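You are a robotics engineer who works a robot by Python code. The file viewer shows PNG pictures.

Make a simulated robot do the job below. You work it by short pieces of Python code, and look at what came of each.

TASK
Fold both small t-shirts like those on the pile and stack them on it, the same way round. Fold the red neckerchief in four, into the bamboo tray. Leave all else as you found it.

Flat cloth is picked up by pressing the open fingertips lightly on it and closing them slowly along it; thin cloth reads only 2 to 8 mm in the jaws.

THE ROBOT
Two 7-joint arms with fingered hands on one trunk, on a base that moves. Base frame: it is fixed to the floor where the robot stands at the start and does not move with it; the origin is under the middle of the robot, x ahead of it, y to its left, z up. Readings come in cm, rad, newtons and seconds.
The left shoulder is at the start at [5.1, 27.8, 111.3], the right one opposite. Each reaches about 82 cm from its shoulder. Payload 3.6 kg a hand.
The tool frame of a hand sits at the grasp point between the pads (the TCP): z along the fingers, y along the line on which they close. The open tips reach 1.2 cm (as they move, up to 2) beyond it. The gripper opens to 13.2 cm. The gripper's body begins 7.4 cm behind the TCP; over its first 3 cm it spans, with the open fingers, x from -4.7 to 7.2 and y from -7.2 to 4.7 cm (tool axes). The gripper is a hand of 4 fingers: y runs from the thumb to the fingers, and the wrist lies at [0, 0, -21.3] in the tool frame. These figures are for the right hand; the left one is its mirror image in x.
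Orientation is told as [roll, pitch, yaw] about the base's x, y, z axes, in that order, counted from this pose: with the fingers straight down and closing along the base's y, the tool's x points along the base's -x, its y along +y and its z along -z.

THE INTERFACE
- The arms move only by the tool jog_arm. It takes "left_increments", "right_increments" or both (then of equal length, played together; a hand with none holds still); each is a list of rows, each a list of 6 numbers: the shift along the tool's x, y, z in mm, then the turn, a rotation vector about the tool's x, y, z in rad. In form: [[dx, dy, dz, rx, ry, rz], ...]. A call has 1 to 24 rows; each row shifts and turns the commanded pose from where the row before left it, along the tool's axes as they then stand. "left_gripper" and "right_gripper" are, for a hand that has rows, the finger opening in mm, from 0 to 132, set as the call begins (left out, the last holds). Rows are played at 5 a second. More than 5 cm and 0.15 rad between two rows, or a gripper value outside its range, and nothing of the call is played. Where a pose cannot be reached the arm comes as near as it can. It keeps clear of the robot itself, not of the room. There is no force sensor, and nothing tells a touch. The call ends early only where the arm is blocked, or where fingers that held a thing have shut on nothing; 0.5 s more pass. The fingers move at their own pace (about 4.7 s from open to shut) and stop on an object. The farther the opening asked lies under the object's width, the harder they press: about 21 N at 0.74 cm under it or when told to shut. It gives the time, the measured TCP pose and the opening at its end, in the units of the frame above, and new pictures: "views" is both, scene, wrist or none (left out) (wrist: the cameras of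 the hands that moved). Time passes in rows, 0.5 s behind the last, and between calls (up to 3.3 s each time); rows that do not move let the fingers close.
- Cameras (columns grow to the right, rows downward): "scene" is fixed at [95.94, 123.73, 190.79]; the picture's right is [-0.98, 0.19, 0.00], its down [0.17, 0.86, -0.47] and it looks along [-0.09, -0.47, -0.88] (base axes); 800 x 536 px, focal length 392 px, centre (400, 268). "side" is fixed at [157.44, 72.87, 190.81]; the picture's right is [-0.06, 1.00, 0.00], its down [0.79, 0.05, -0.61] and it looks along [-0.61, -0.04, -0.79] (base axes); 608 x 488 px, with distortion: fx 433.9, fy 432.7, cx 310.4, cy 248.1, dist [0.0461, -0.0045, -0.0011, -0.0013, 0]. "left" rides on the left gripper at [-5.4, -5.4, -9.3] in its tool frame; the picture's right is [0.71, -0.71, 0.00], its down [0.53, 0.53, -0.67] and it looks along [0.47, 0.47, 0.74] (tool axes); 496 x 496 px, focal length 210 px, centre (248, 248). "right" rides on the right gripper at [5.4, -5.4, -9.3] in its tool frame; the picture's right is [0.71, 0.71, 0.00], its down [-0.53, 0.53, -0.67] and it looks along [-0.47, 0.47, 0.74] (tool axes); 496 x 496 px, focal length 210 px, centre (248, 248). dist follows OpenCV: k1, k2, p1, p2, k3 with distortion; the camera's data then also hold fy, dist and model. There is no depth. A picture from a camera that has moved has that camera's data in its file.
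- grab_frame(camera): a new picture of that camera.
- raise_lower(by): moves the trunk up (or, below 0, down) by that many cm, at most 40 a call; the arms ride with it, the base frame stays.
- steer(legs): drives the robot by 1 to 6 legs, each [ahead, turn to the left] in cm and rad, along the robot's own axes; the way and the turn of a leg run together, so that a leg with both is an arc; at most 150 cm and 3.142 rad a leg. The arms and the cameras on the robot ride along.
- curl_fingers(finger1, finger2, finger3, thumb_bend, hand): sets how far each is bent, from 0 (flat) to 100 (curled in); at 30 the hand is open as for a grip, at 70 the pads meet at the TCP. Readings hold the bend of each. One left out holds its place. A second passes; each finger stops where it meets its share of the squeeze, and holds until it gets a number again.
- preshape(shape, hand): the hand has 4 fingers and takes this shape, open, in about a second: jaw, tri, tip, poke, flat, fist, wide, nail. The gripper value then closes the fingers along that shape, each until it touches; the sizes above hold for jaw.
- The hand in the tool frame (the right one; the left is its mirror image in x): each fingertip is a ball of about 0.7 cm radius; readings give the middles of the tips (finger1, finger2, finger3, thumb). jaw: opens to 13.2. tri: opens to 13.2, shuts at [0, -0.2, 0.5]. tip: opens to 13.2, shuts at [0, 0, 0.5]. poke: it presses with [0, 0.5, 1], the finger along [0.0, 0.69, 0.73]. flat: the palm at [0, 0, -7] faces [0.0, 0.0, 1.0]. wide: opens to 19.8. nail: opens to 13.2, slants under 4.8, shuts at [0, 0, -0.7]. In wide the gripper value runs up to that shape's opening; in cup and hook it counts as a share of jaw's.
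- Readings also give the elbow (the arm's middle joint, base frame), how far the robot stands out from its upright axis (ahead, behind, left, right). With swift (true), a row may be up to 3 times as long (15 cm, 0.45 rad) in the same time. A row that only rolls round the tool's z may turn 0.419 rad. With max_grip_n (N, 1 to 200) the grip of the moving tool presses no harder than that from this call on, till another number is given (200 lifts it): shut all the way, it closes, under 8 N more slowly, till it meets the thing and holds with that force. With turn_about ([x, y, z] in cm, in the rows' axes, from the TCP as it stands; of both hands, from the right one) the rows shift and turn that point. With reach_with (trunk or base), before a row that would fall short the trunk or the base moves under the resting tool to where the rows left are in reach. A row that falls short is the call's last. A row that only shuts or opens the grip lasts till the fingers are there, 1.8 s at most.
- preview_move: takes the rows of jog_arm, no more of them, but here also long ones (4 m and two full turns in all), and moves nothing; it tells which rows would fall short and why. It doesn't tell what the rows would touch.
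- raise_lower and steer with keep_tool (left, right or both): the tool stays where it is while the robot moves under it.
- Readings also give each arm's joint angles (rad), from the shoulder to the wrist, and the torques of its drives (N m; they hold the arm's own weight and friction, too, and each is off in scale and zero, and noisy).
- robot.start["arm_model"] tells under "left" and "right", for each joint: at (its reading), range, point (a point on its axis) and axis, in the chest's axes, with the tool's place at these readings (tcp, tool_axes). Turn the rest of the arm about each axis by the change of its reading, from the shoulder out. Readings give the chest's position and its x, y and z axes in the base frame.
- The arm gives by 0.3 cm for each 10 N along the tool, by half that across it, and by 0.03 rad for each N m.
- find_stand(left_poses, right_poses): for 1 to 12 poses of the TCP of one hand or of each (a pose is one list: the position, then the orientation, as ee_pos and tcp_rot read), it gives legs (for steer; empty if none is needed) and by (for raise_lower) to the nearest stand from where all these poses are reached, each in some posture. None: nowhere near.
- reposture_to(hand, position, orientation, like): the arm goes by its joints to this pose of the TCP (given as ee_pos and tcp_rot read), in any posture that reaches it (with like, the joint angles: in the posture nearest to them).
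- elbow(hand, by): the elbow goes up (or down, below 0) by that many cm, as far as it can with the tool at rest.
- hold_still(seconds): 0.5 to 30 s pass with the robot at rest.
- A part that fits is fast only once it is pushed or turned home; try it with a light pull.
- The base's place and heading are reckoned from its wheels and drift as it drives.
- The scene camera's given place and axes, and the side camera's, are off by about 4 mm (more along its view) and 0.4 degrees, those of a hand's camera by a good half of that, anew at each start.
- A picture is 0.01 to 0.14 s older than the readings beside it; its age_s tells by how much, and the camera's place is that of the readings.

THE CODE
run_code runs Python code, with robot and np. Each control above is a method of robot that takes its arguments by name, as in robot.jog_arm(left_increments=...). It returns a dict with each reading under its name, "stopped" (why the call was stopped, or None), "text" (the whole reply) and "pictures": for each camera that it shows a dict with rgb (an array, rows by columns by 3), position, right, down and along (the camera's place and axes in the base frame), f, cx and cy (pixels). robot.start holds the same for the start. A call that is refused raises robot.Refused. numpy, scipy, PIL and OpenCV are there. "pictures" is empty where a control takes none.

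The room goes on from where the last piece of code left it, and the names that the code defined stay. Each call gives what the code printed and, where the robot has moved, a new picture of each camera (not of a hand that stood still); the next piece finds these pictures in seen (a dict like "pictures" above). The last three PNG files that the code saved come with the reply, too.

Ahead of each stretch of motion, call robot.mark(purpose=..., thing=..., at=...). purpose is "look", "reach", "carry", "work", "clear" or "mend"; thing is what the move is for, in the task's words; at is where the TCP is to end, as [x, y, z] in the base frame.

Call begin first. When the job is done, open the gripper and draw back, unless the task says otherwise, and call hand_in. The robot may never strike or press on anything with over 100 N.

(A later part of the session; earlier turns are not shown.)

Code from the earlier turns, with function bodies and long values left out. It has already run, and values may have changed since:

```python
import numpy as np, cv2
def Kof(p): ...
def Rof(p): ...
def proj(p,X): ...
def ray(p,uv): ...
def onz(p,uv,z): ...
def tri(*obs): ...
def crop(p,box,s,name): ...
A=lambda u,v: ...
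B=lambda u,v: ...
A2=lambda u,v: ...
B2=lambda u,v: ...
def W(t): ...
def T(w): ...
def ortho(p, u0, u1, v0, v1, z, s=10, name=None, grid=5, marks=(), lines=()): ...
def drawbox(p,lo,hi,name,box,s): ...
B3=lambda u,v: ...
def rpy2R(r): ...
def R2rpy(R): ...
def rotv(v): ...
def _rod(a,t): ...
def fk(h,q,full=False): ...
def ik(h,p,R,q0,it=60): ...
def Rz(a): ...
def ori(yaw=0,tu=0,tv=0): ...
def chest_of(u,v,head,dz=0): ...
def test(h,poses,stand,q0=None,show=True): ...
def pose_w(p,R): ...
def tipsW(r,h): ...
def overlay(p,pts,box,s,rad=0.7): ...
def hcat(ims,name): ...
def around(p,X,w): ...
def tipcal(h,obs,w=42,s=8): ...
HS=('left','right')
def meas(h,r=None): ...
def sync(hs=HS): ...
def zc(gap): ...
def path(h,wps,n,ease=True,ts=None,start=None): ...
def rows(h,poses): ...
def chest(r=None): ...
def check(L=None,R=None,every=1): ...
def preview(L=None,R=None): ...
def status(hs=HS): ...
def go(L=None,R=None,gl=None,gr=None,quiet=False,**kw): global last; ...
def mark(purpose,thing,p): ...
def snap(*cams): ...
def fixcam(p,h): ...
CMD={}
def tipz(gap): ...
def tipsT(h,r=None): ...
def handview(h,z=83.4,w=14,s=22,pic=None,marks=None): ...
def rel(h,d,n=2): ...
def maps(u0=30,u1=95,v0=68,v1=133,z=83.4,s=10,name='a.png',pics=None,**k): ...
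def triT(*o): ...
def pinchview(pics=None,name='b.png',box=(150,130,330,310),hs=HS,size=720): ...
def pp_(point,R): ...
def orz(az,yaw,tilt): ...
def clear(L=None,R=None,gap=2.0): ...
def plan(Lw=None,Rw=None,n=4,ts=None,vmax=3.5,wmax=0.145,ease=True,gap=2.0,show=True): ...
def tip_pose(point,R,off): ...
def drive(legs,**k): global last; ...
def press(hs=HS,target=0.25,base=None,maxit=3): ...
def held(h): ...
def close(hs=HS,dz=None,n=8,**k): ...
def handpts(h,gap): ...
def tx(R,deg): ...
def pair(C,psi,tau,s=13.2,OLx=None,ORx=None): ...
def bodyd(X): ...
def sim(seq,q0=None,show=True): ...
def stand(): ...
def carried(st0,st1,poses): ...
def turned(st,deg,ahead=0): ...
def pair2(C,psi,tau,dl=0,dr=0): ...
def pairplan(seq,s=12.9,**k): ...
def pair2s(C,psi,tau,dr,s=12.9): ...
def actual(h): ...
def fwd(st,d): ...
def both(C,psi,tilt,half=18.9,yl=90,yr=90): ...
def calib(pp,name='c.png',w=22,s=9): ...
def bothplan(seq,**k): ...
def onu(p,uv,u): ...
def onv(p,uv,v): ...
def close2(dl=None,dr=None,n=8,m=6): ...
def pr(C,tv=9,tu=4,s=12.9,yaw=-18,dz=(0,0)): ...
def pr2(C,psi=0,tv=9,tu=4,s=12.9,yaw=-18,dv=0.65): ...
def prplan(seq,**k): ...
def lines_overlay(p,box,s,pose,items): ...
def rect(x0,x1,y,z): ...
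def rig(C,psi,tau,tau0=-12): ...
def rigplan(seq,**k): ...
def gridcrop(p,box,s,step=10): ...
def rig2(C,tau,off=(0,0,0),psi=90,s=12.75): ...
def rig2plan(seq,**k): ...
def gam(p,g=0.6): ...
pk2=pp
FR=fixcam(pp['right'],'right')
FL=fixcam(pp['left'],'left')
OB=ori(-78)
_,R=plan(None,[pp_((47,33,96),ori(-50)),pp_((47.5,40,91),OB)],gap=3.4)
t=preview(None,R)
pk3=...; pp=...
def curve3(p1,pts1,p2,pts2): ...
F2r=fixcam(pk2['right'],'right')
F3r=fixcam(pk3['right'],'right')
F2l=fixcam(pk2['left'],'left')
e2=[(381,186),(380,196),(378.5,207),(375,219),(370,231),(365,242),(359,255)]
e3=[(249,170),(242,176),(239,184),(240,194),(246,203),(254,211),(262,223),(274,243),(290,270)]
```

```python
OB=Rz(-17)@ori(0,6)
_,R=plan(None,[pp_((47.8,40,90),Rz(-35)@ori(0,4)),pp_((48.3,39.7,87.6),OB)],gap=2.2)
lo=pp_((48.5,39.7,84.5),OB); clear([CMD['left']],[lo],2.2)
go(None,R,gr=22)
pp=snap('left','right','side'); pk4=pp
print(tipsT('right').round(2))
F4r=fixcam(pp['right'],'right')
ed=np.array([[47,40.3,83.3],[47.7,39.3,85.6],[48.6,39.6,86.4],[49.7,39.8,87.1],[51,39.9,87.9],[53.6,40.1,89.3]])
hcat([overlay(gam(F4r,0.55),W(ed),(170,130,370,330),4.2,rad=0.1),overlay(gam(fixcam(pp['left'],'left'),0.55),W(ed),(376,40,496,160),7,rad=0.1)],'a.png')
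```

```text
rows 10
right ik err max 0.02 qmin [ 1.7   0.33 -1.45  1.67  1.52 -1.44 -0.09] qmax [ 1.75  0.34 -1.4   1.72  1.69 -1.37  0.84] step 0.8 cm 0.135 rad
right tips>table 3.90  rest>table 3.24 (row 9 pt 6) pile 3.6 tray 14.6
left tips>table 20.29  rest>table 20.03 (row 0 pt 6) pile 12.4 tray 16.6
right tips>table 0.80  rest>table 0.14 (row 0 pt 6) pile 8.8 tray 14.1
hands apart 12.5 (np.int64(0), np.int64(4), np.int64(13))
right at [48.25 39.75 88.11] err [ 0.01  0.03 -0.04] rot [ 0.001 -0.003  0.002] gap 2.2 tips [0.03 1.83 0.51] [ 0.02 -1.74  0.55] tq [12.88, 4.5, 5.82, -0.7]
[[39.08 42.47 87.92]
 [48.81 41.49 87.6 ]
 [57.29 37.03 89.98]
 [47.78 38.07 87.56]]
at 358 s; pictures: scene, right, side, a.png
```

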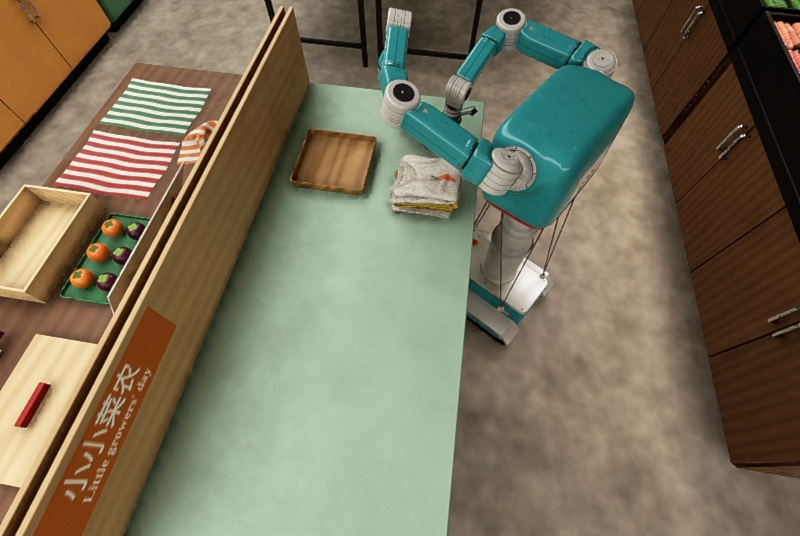

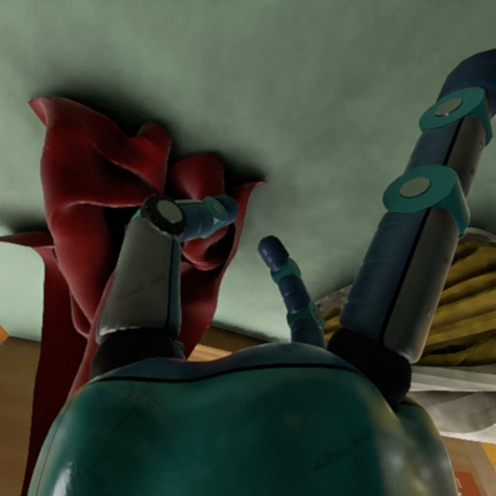

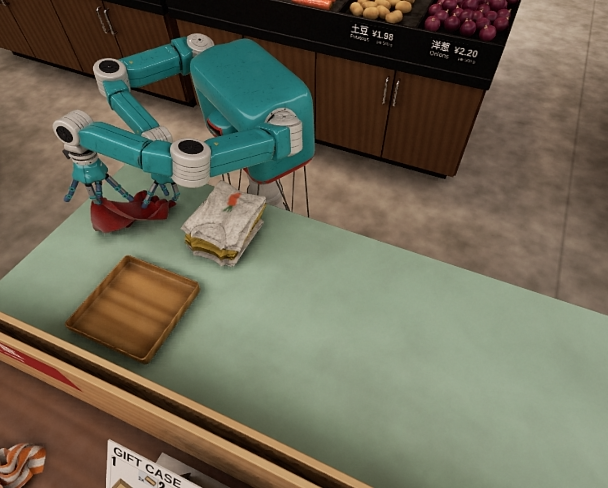

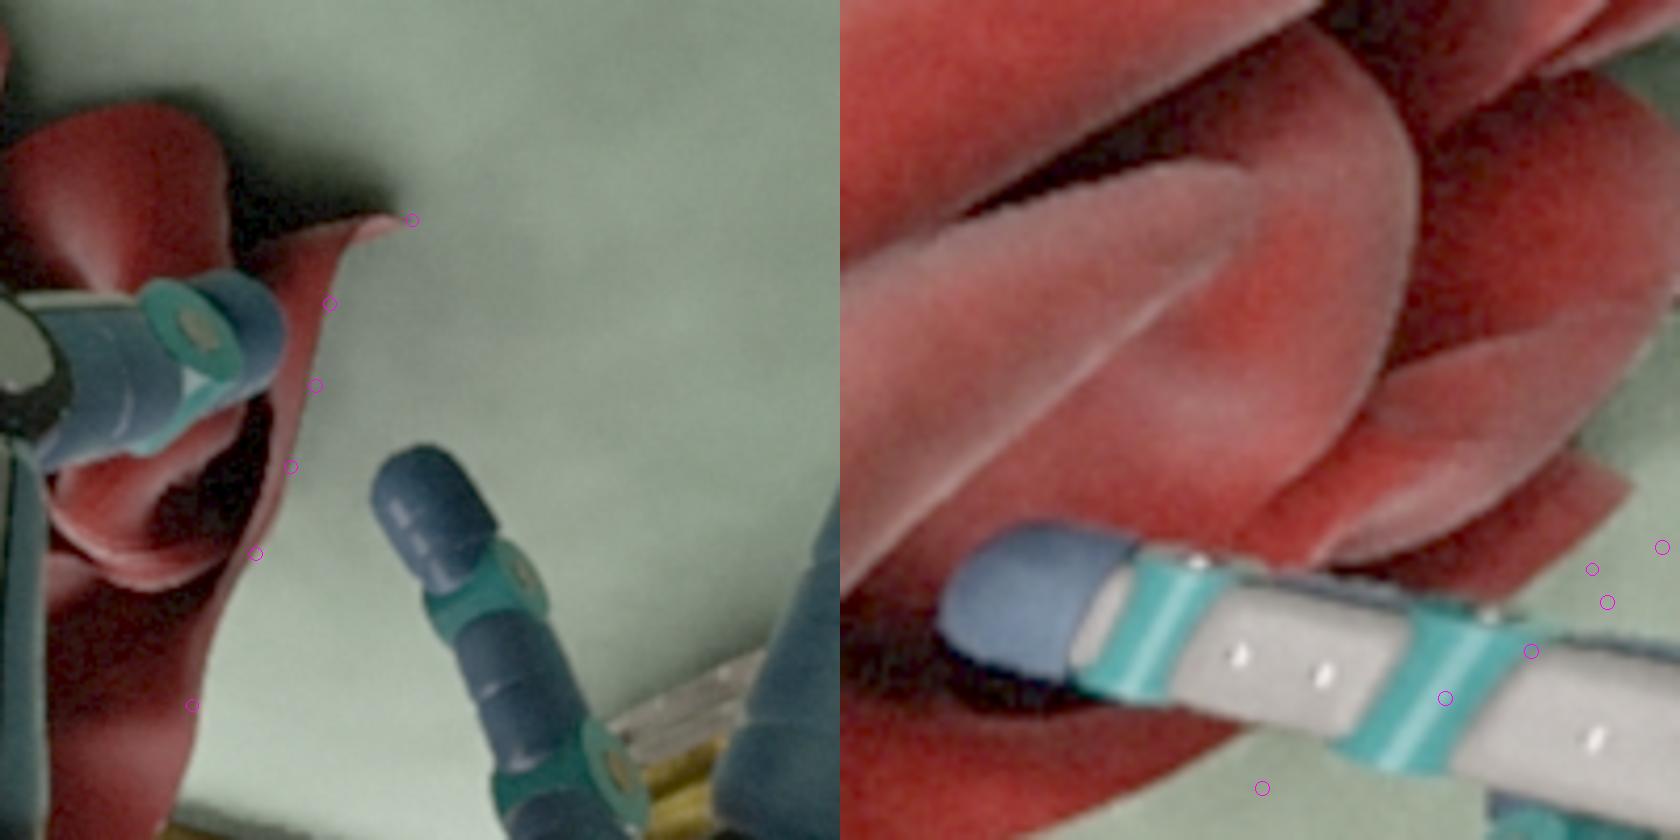

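```python
_,R=plan(None,[pp_((48.4,39.6,84.6),OB)],gap=2.2,n=4)
go(None,R)
pp=snap('left','right'); pk5=pp
hcat([gridcrop(gam(pp['right'],0.5),(170,130,370,330),4.2,50),gridcrop(gam(pp['left'],0.55),(376,40,496,160),7,50)],'a.png')
```

```text
rows 4
right ik err max 0.01 qmin [ 1.66  0.31 -1.5   1.7   1.47 -1.36 -0.09] qmax [ 1.69  0.32 -1.47  1.71  1.51 -1.32 -0.08] step 0.9 cm 0.000 rad
right tips>table 0.90  rest>table 0.24 (row 3 pt 6) pile 8.9 tray 14.2
right at [48.37 39.65 85.12] err [ 0.03  0.04 -0.03] rot [ 0.004 -0.001  0.001] gap 2.2 tips [0.03 1.83 0.51] [ 0.02 -1.74  0.55] tq [13.42, 2.79, 5.46, -1.1]
at 359 s; pictures: scene, right, side, a.png
```

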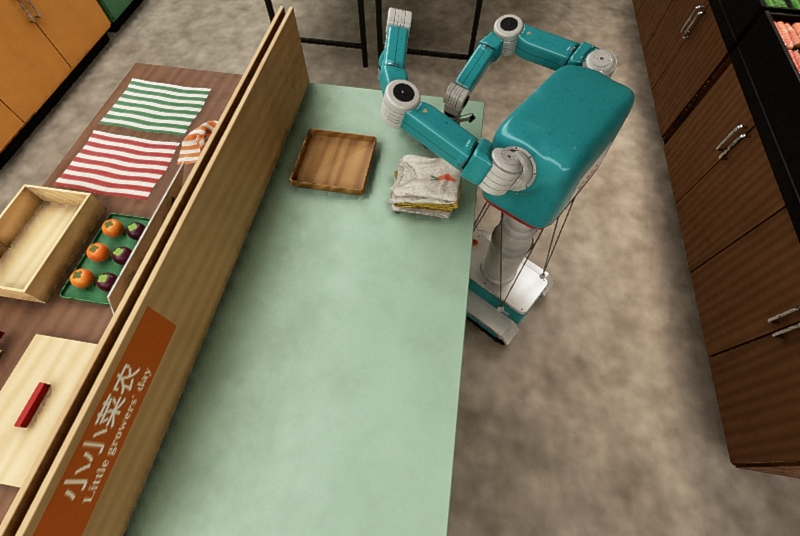

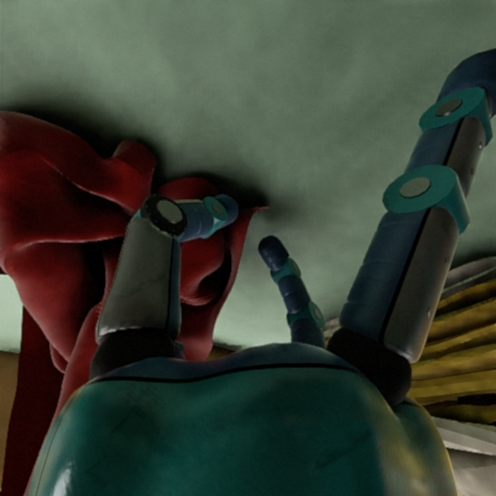

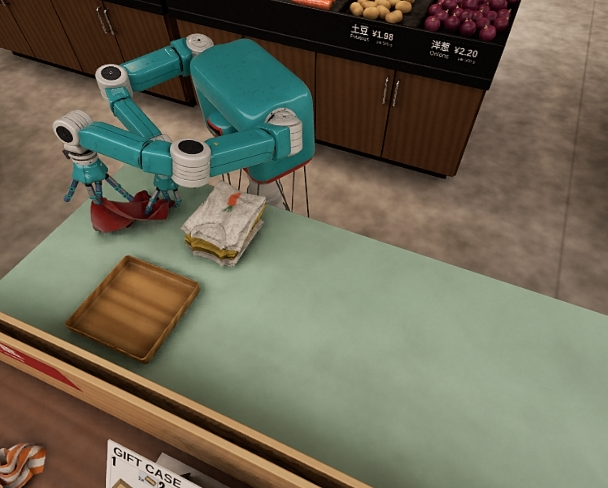

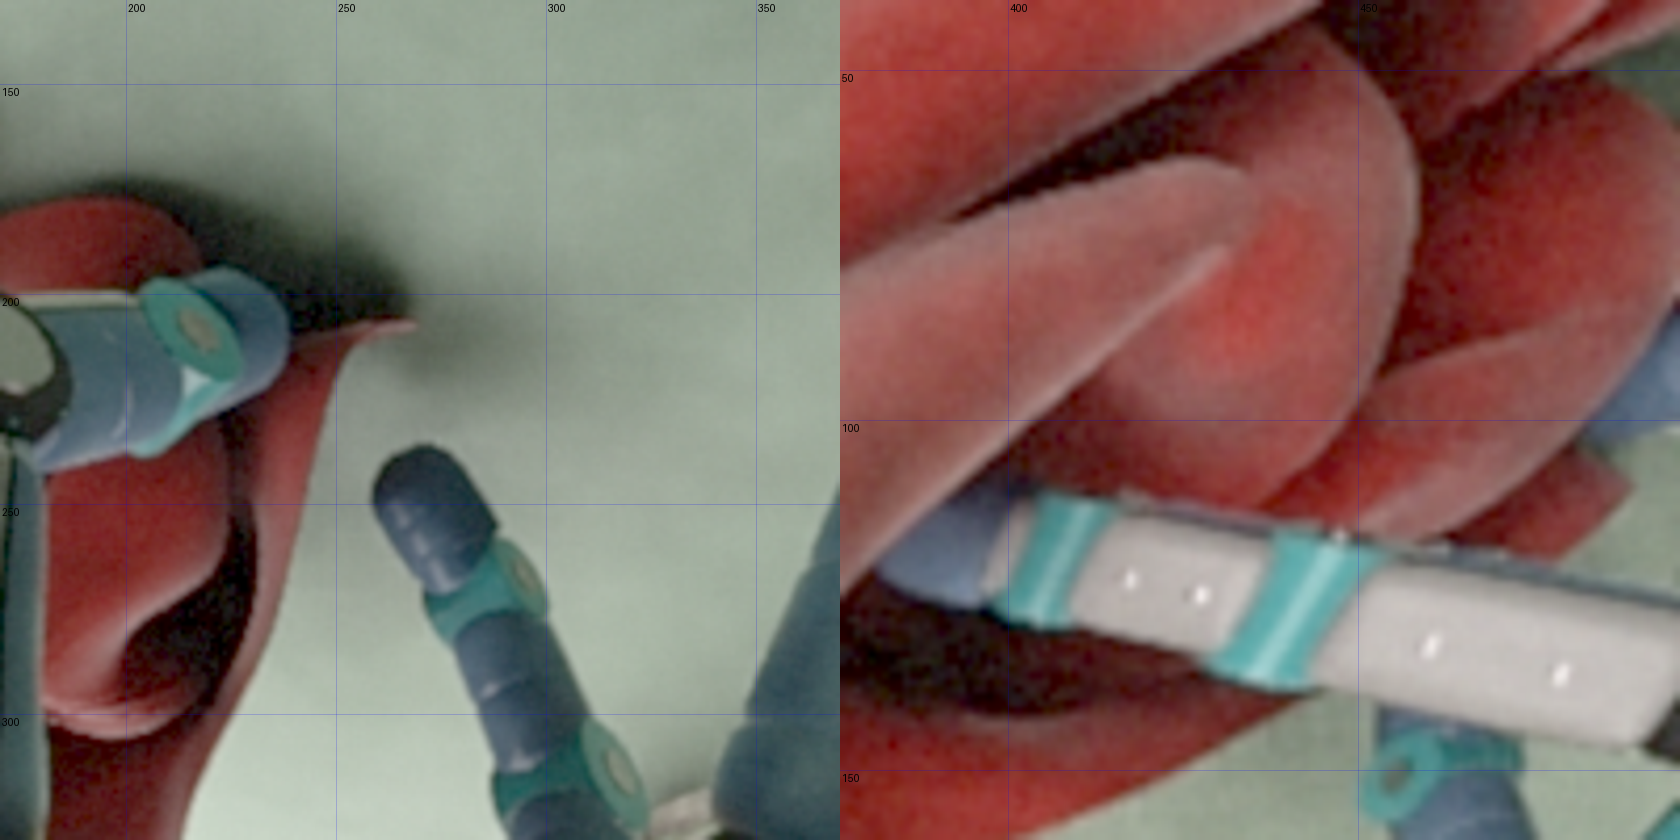

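```python
mark('work','red neckerchief',(48.7,39.5,85))
close2(None,(0.4,-0.1,0),n=6,m=2)
pp=snap('left','right'); pk6=pp
hcat([gridcrop(gam(pp['right'],0.5),(170,130,370,330),4.2,50),gridcrop(gam(pp['left'],0.55),(376,40,496,160),7,50)],'a.png')
```

```text
right at [48.7  39.52 85.2 ] err [-0.05  0.    0.05] rot [ 0.003 -0.003  0.001] gap 0.0 tips [0.   0.44 0.88] [-0.03 -0.27  0.7 ] tq [12.99, 2.88, 5.66, -1.48]
tips apart {'right': (np.float64(0.71), np.float64(0.18))}
at 362 s; pictures: scene, right, side, a.png
```

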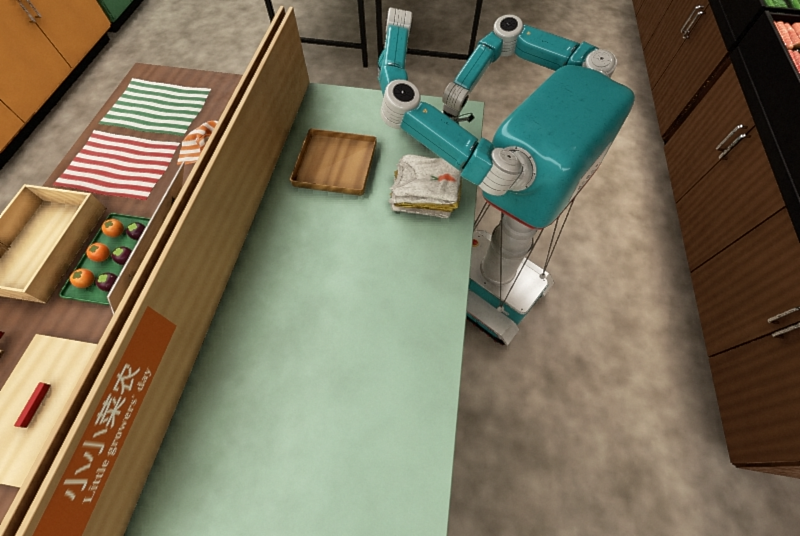

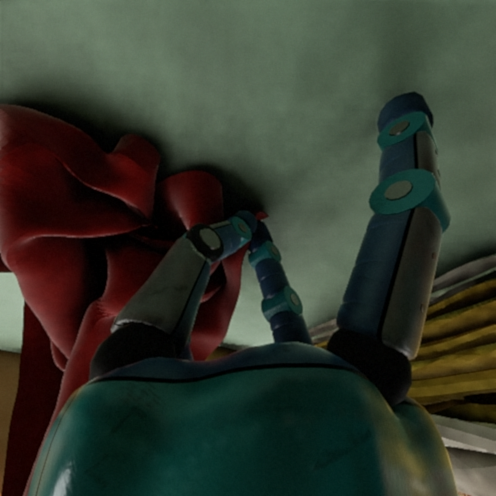

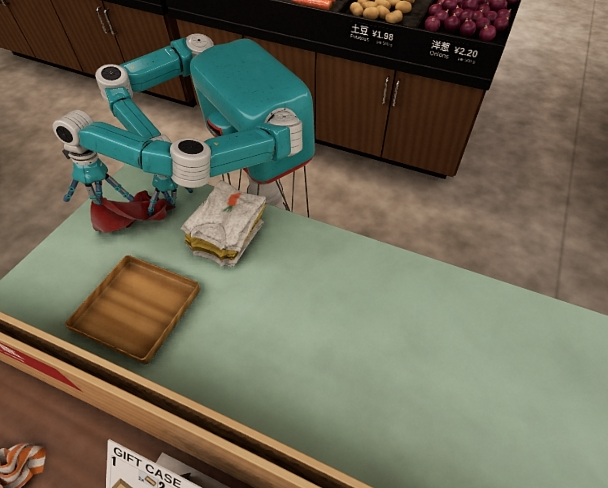

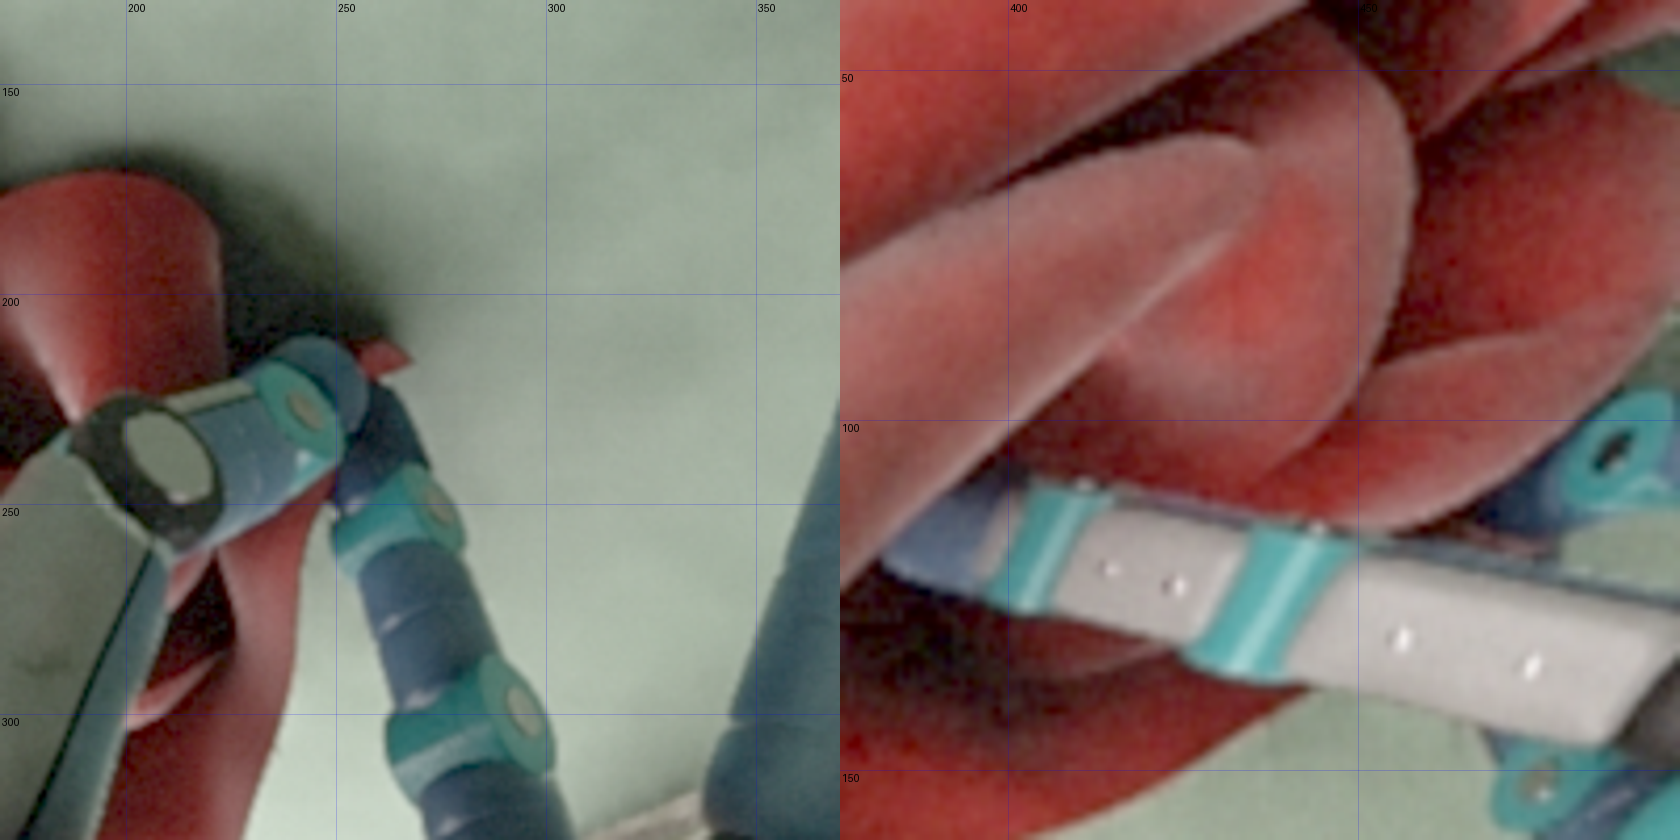

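```python
def kp(C,az,el,s,yl,yr,tl,tr,head=-25):
    d=np.array([np.cos(np.radians(az))*np.cos(np.radians(el)),np.sin(np.radians(az))*np.cos(np.radians(el)),np.sin(np.radians(el))])*s/2; C=np.array(C,float)
    return pp_(C+d,Rz(head)@ori(yl-head,tl)),pp_(C-d,Rz(head)@ori(yr-head,tr))
def kplan(seq,**k):
    P_=[kp(*a) for a in seq]; return plan([p[0] for p in P_],[p[1] for p in P_],**k)
seq=[((59.5,37,99),-2,32,28,-40,-10,12,6),((59,35,109),25,14,28,10,22,20,16),((58,32,120),65,0,28.5,65,65,35,35)]
L,R=kplan(seq,gap=0,vmax=3)
t=preview(L,R)
d=[np.linalg.norm(a[0]-b[0]) for a,b in zip(L,R)]; print(np.round(d,1))
```

```text
rows 20
left ik err max 0.02 qmin [ 1.8   0.62 -1.28  1.15 -1.57  1.64 -1.1 ] qmax [ 2.02  1.05 -1.15  1.84 -1.52  1.72  1.35] step 1.4 cm 0.144 rad
right ik err max 0.00 qmin [ 1.67  0.32 -1.48  1.68  1.5  -1.64 -2.01] qmax [ 2.01  0.9  -1.16  1.9   1.69 -1.35 -0.12] step 2.6 cm 0.107 rad
left tips>table 20.89  rest>table 20.28 (row 0 pt 6) pile 12.8 tray 16.9
right tips>table 2.32  rest>table 1.67 (row 0 pt 6) pile 9.4 tray 14.2
hands apart 7.4 (np.int64(16), np.int64(4), np.int64(5))
every row is in reach
left fingertips at the last pose, as now bent (base frame): [[80.4, 27.5, 119.9], [74.4, 21.8, 119.2], [68.6, 15.8, 119.9], [74.8, 21.4, 119.7]]
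right fingertips at the last pose, as now bent (base frame): [[48.6, -4.9, 119.6], [54.3, 0.7, 118.8], [60.0, 6.5, 119.6], [54.6, 0.4, 119.3]]
[28.4 28.2 28.1 27.8 27.3 27.  26.8 26.9 27.2 27.6 28.1 28.4 28.4 28.2
 28.1 28.  28.  28.1 28.3 28.5]
at 362 s; pictures: scene, side
```

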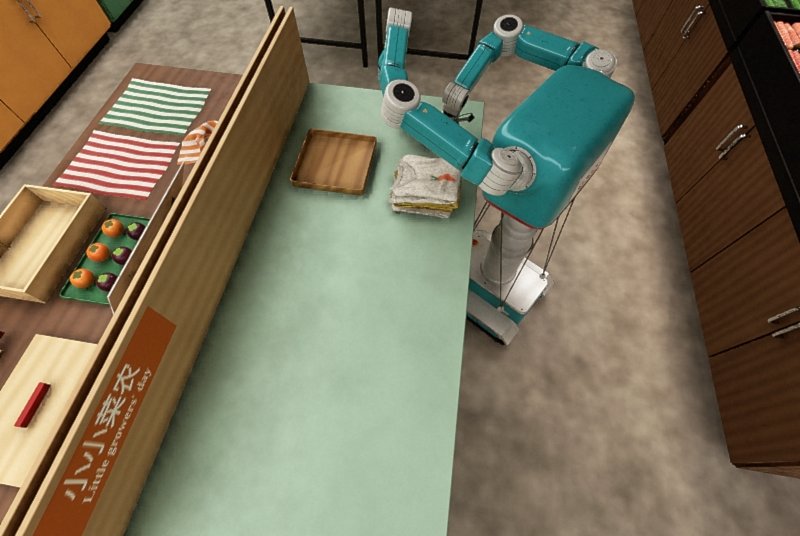

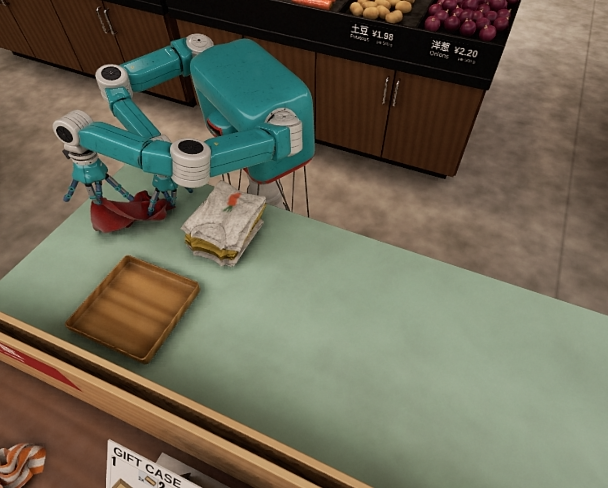

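```python
mark('work','red neckerchief',L[-1][0])
go(L[:5],R[:5],quiet=True)
p_=snap('right')['right']; im=p_['rgb'].astype(int); red=(im[...,0]>1.6*im[...,1])&(im[...,0]>25)
print(red[235:275,225:255].mean(),held('right'))
gridcrop(gam(p_,0.5),(150,130,370,350),4,50).save('a.png')
if red[235:275,225:255].mean()>0.15:
    go(L[5:],R[5:])
    pp=snap('left','right','side','scene'); pk7=pp
    hcat([gridcrop(gam(pp['scene'],0.7),(330,0,530,180),4.2,20),gridcrop(gam(pp['side'],0.7),(20,80,220,270),4,20)],'b.png')
```

```text
0.31333333333333335 (np.float64(0.71), np.float64(0.18))
left at [ 63.75  45.15 120.47] err [0.01 0.1  0.02] rot [-0.001  0.003 -0.004] gap 0.0 tips [0.05 0.66 0.64] [-0.03 -0.19  0.47] tq [7.7, 1.27, 5.84, -1.3]
right at [ 51.66  19.23 120.54] err [-0.04  0.01  0.09] rot [ 0.003 -0.004  0.   ] gap 0.0 tips [0.04 0.52 0.88] [-0.05 -0.26  0.62] tq [13.22, 2.45, 4.99, -2.27]
at 369 s; pictures: scene, right, left, side, a.png, b.png
```

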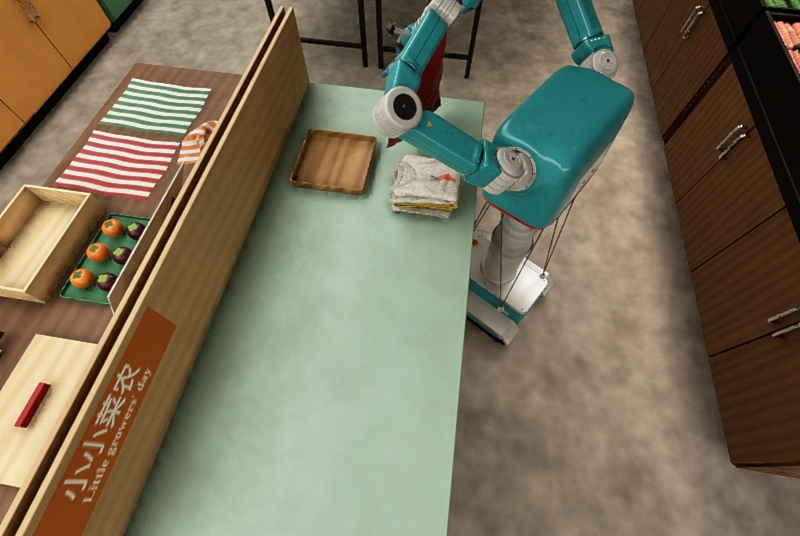

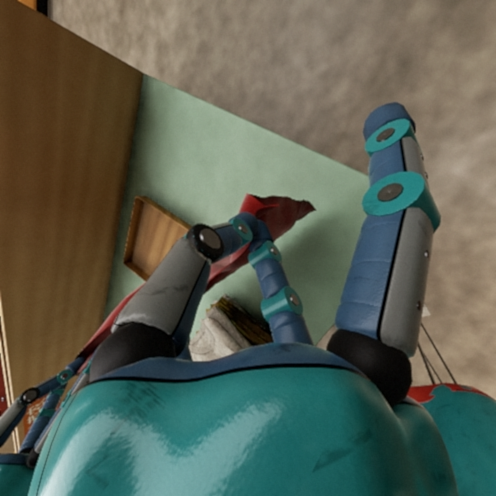

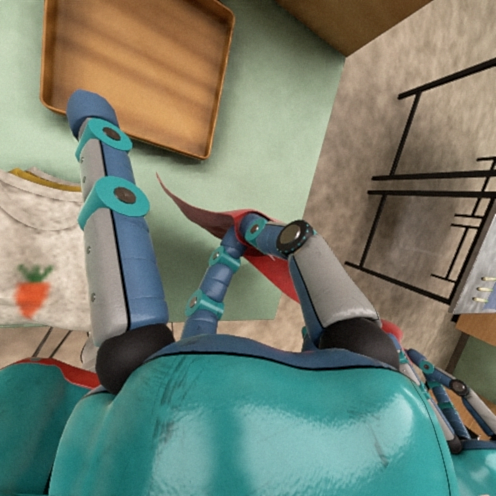

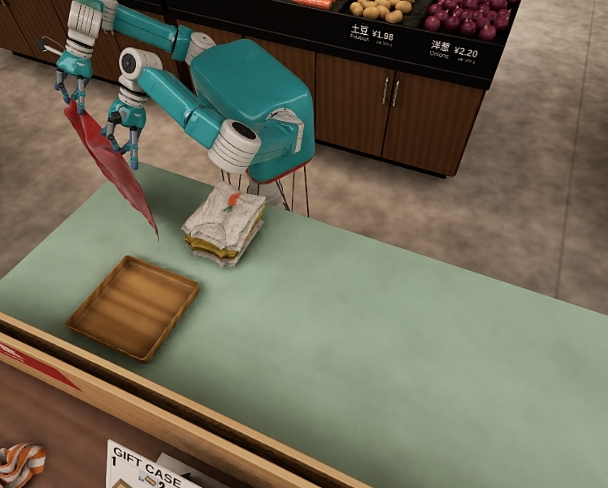

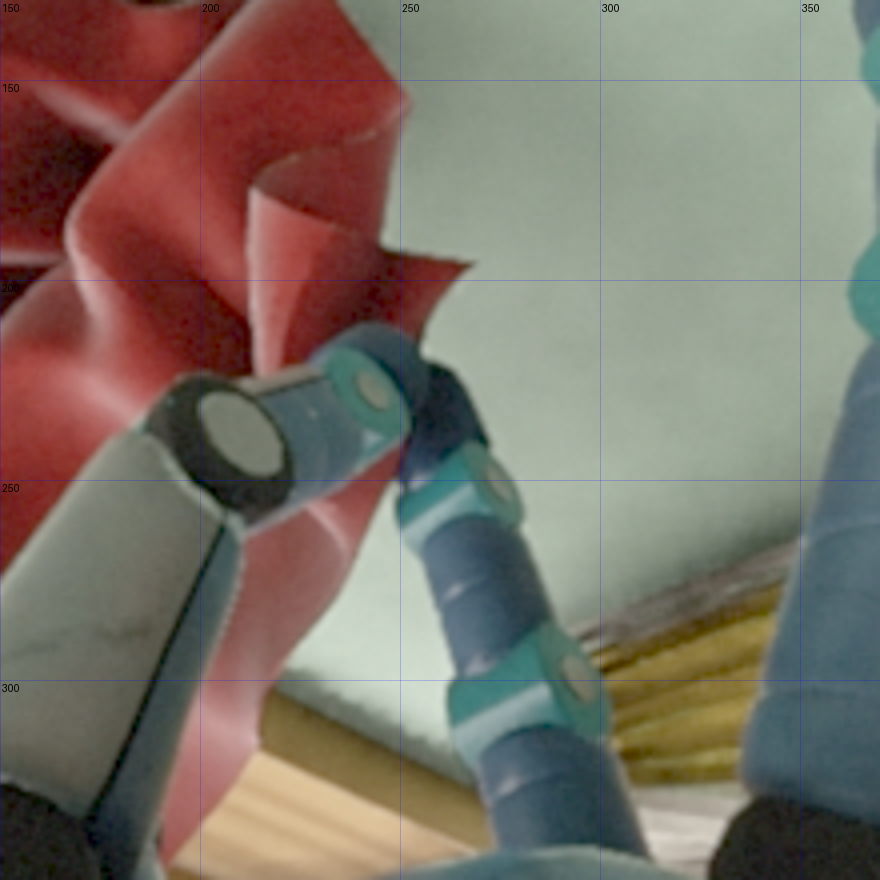

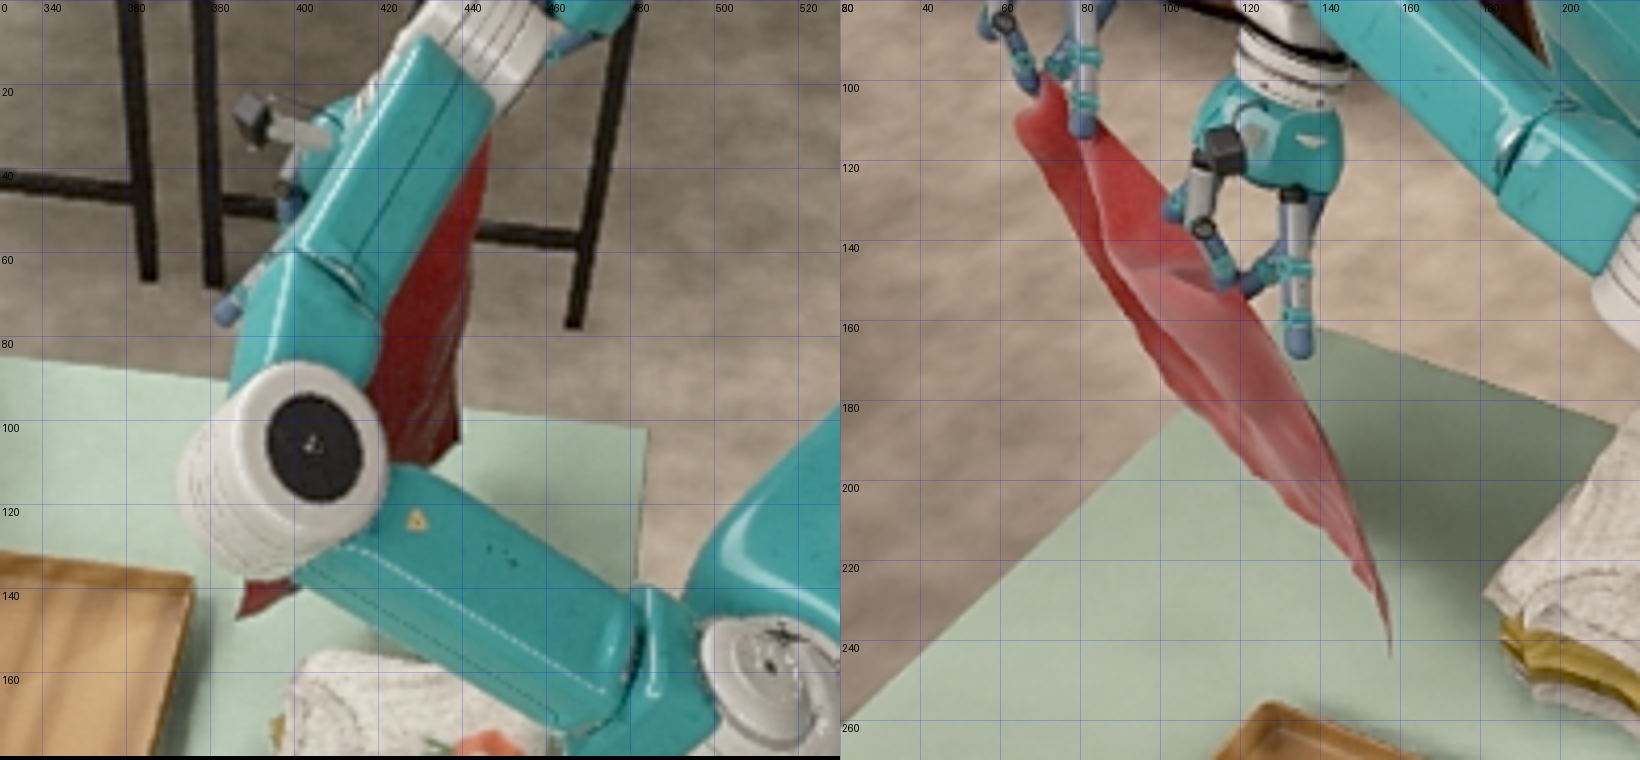

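```python
FL=fixcam(pp['left'],'left'); FR=fixcam(pp['right'],'right')
print('C',triT((pp['scene'],(386,147)),(pp['side'],(157.5,244)),(FL,(156,172))))
print('D',triT((pp['scene'],(439.5,105)),(FR,(315,208))))
print({h:(meas(h)[0]+meas(h)[1]@actual(h)).round(1) for h in HS})
pl,pr_=[meas(h)[0]+meas(h)[1]@actual(h) for h in HS]
ln=W(np.array([pl+(pr_-pl)*t for t in np.linspace(0,1,11)]))
hcat([overlay(gam(FL,0.6),ln,(140,150,440,400),3,rad=0.1),overlay(gam(FR,0.6),ln,(40,160,340,410),3,rad=0.1)],'a.png')
hcat([gridcrop(gam(FL,0.5),(200,180,320,300),6.5,20),gridcrop(gam(FR,0.5),(200,170,330,290),6.5,20)],'b.png')
overlay(gam(pp['side'],0.6),ln,(50,80,150,180),8,rad=0.15).save('c.png')
```

```text
C (array([68.11, 50.02, 90.74]), [0.46, 0.44, 0.11])
D (array([51.82, 20.31, 86.81]), [0.3, 0.3])
{'left': array([ 63.9,  45.1, 119.9]), 'right': array([ 52. ,  19.1, 119.9])}
at 369 s; pictures: a.png, b.png, c.png
```

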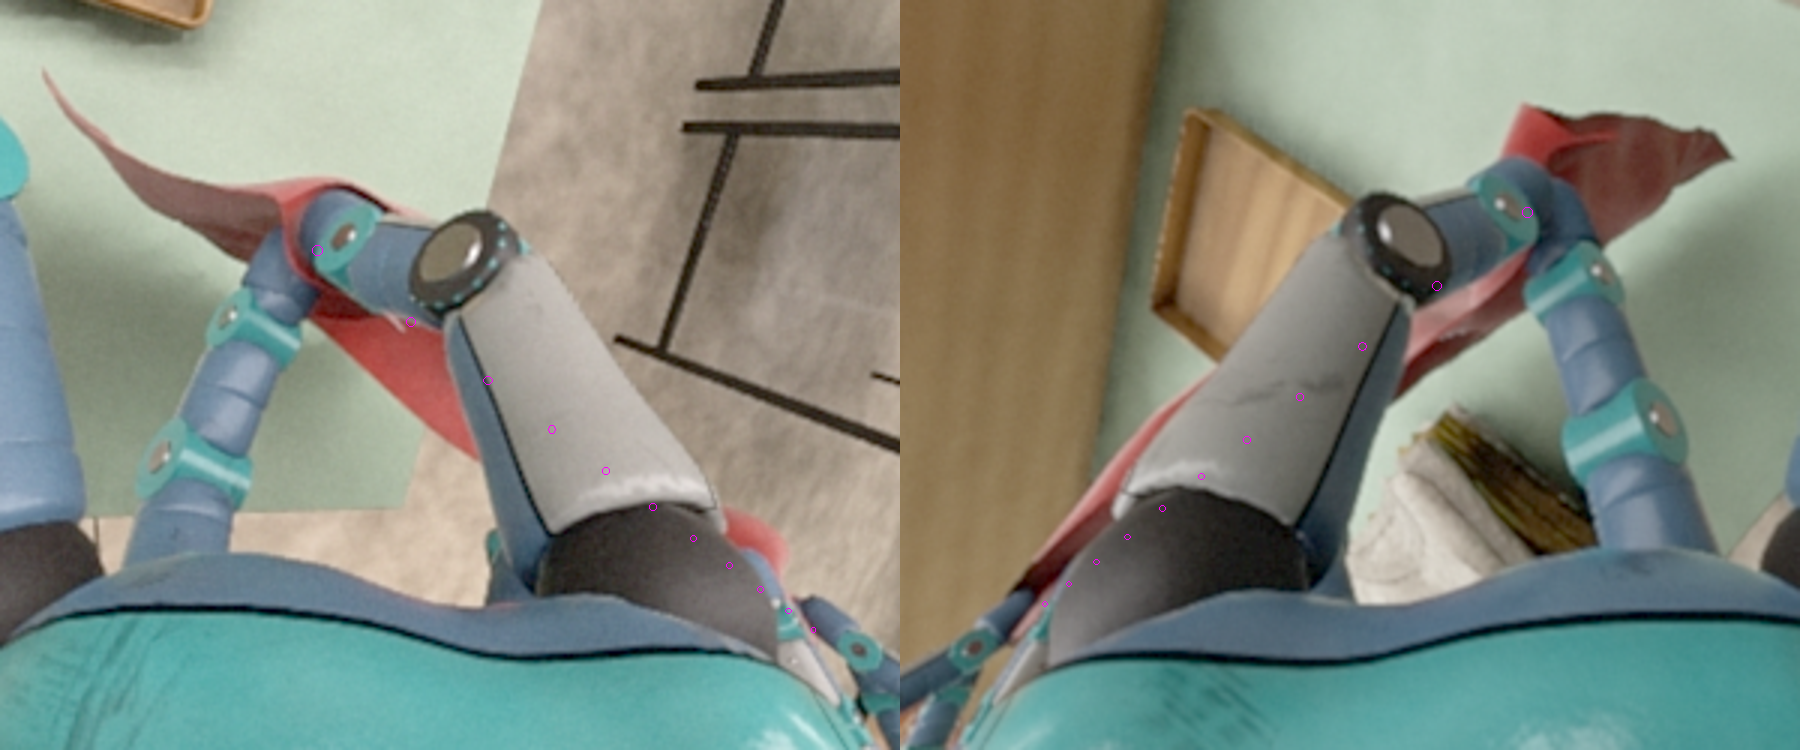

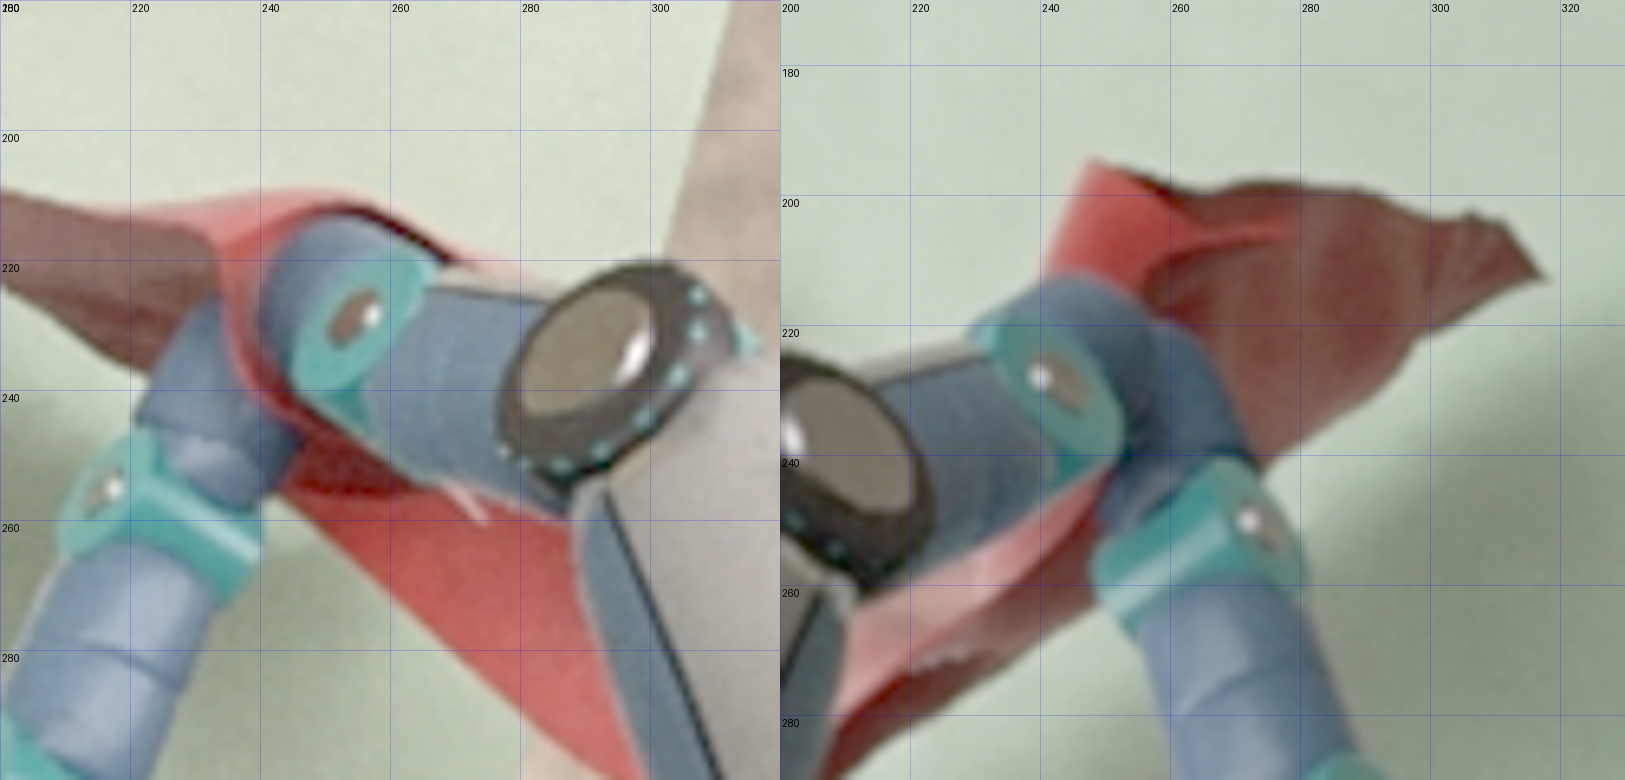

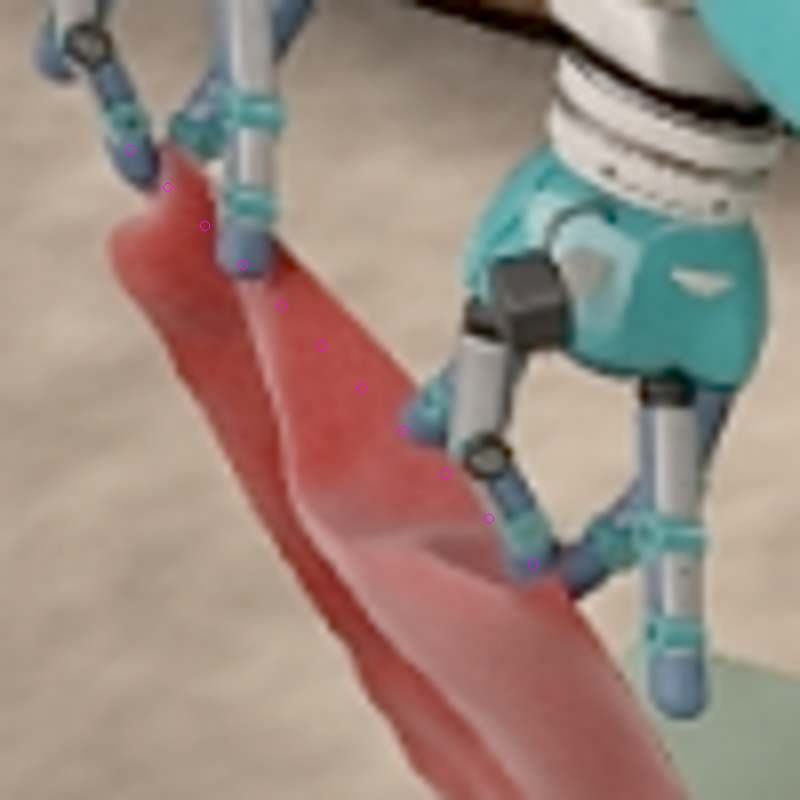

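```python
HK=-25; e1=Rz(HK)@np.array([1.,0,0]); e2=Rz(HK)@np.array([0,1.,0]); FF=np.array([61,28.3,0])
def KX(a,b,z): return FF+a*e1+b*e2+np.array([0,0,z])
def kx(p): d=np.array(p)-FF; return np.array([d@e1,d@e2,d[2]]).round(1)
SL,SR=15.65,-14.05
def kk(al,zl,ar,zr,tl,tr,yl=0,yr=0):
    return pp_(KX(al,SL,zl),Rz(HK)@ori(90+yl,tl)),pp_(KX(ar,SR,zr),Rz(HK)@ori(90+yr,tr))
def kkplan(seq,**k):
    P_=[kk(*a) for a in seq]; return plan([p[0] for p in P_],[p[1] for p in P_],**k)
L,R=kkplan([(2.5,115,2.5,118.2,32,35)],gap=0,n=8)
mark('work','red neckerchief',L[-1][0])
go(L,R)
pp=snap('left','right','side','scene'); pk8=pp
hcat([gridcrop(gam(pp['scene'],0.7),(330,0,530,180),4.2,20),gridcrop(gam(pp['side'],0.7),(10,90,210,280),4,20)],'b.png')
hcat([gridcrop(gam(pp['left'],0.6),(140,140,340,320),4.2,20),gridcrop(gam(pp['right'],0.6),(170,150,370,330),4.2,20)],'a.png')
```

```text
rows 8
left ik err max 0.02 qmin [ 1.91  0.96 -1.23  1.66 -1.66  1.61  1.22] qmax [ 2.01  1.04 -1.16  1.83 -1.58  1.71  1.34] step 1.3 cm 0.008 rad
right ik err max 0.02 qmin [ 1.95  0.84 -1.2   1.45  1.48 -1.6  -2.19] qmax [ 2.01  0.9  -1.16  1.66  1.54 -1.51 -2.02] step 1.1 cm 0.000 rad
left tips>table 31.21  rest>table 31.54 (row 7 pt 14) pile 21.6 tray 26.8
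right tips>table 34.13  rest>table 34.35 (row 7 pt 14) pile 35.8 tray 37.1
hands apart 8.0 (np.int64(0), np.int64(4), np.int64(5))
left at [ 69.6   41.57 115.5 ] err [-0.02  0.02  0.03] rot [-0.003 -0.002  0.   ] gap 0.0 tips [0.05 0.66 0.64] [-0.03 -0.19  0.47] tq [9.73, 1.93, 6.11, -1.05]
right at [ 57.    14.74 118.65] err [-0.04  0.1  -0.  ] rot [ 0.004 -0.002 -0.002] gap 0.0 tips [0.04 0.52 0.88] [-0.05 -0.26  0.62] tq [13.78, 3.47, 5.27, -2.26]
at 373 s; pictures: scene, right, left, side, b.png, a.png
```

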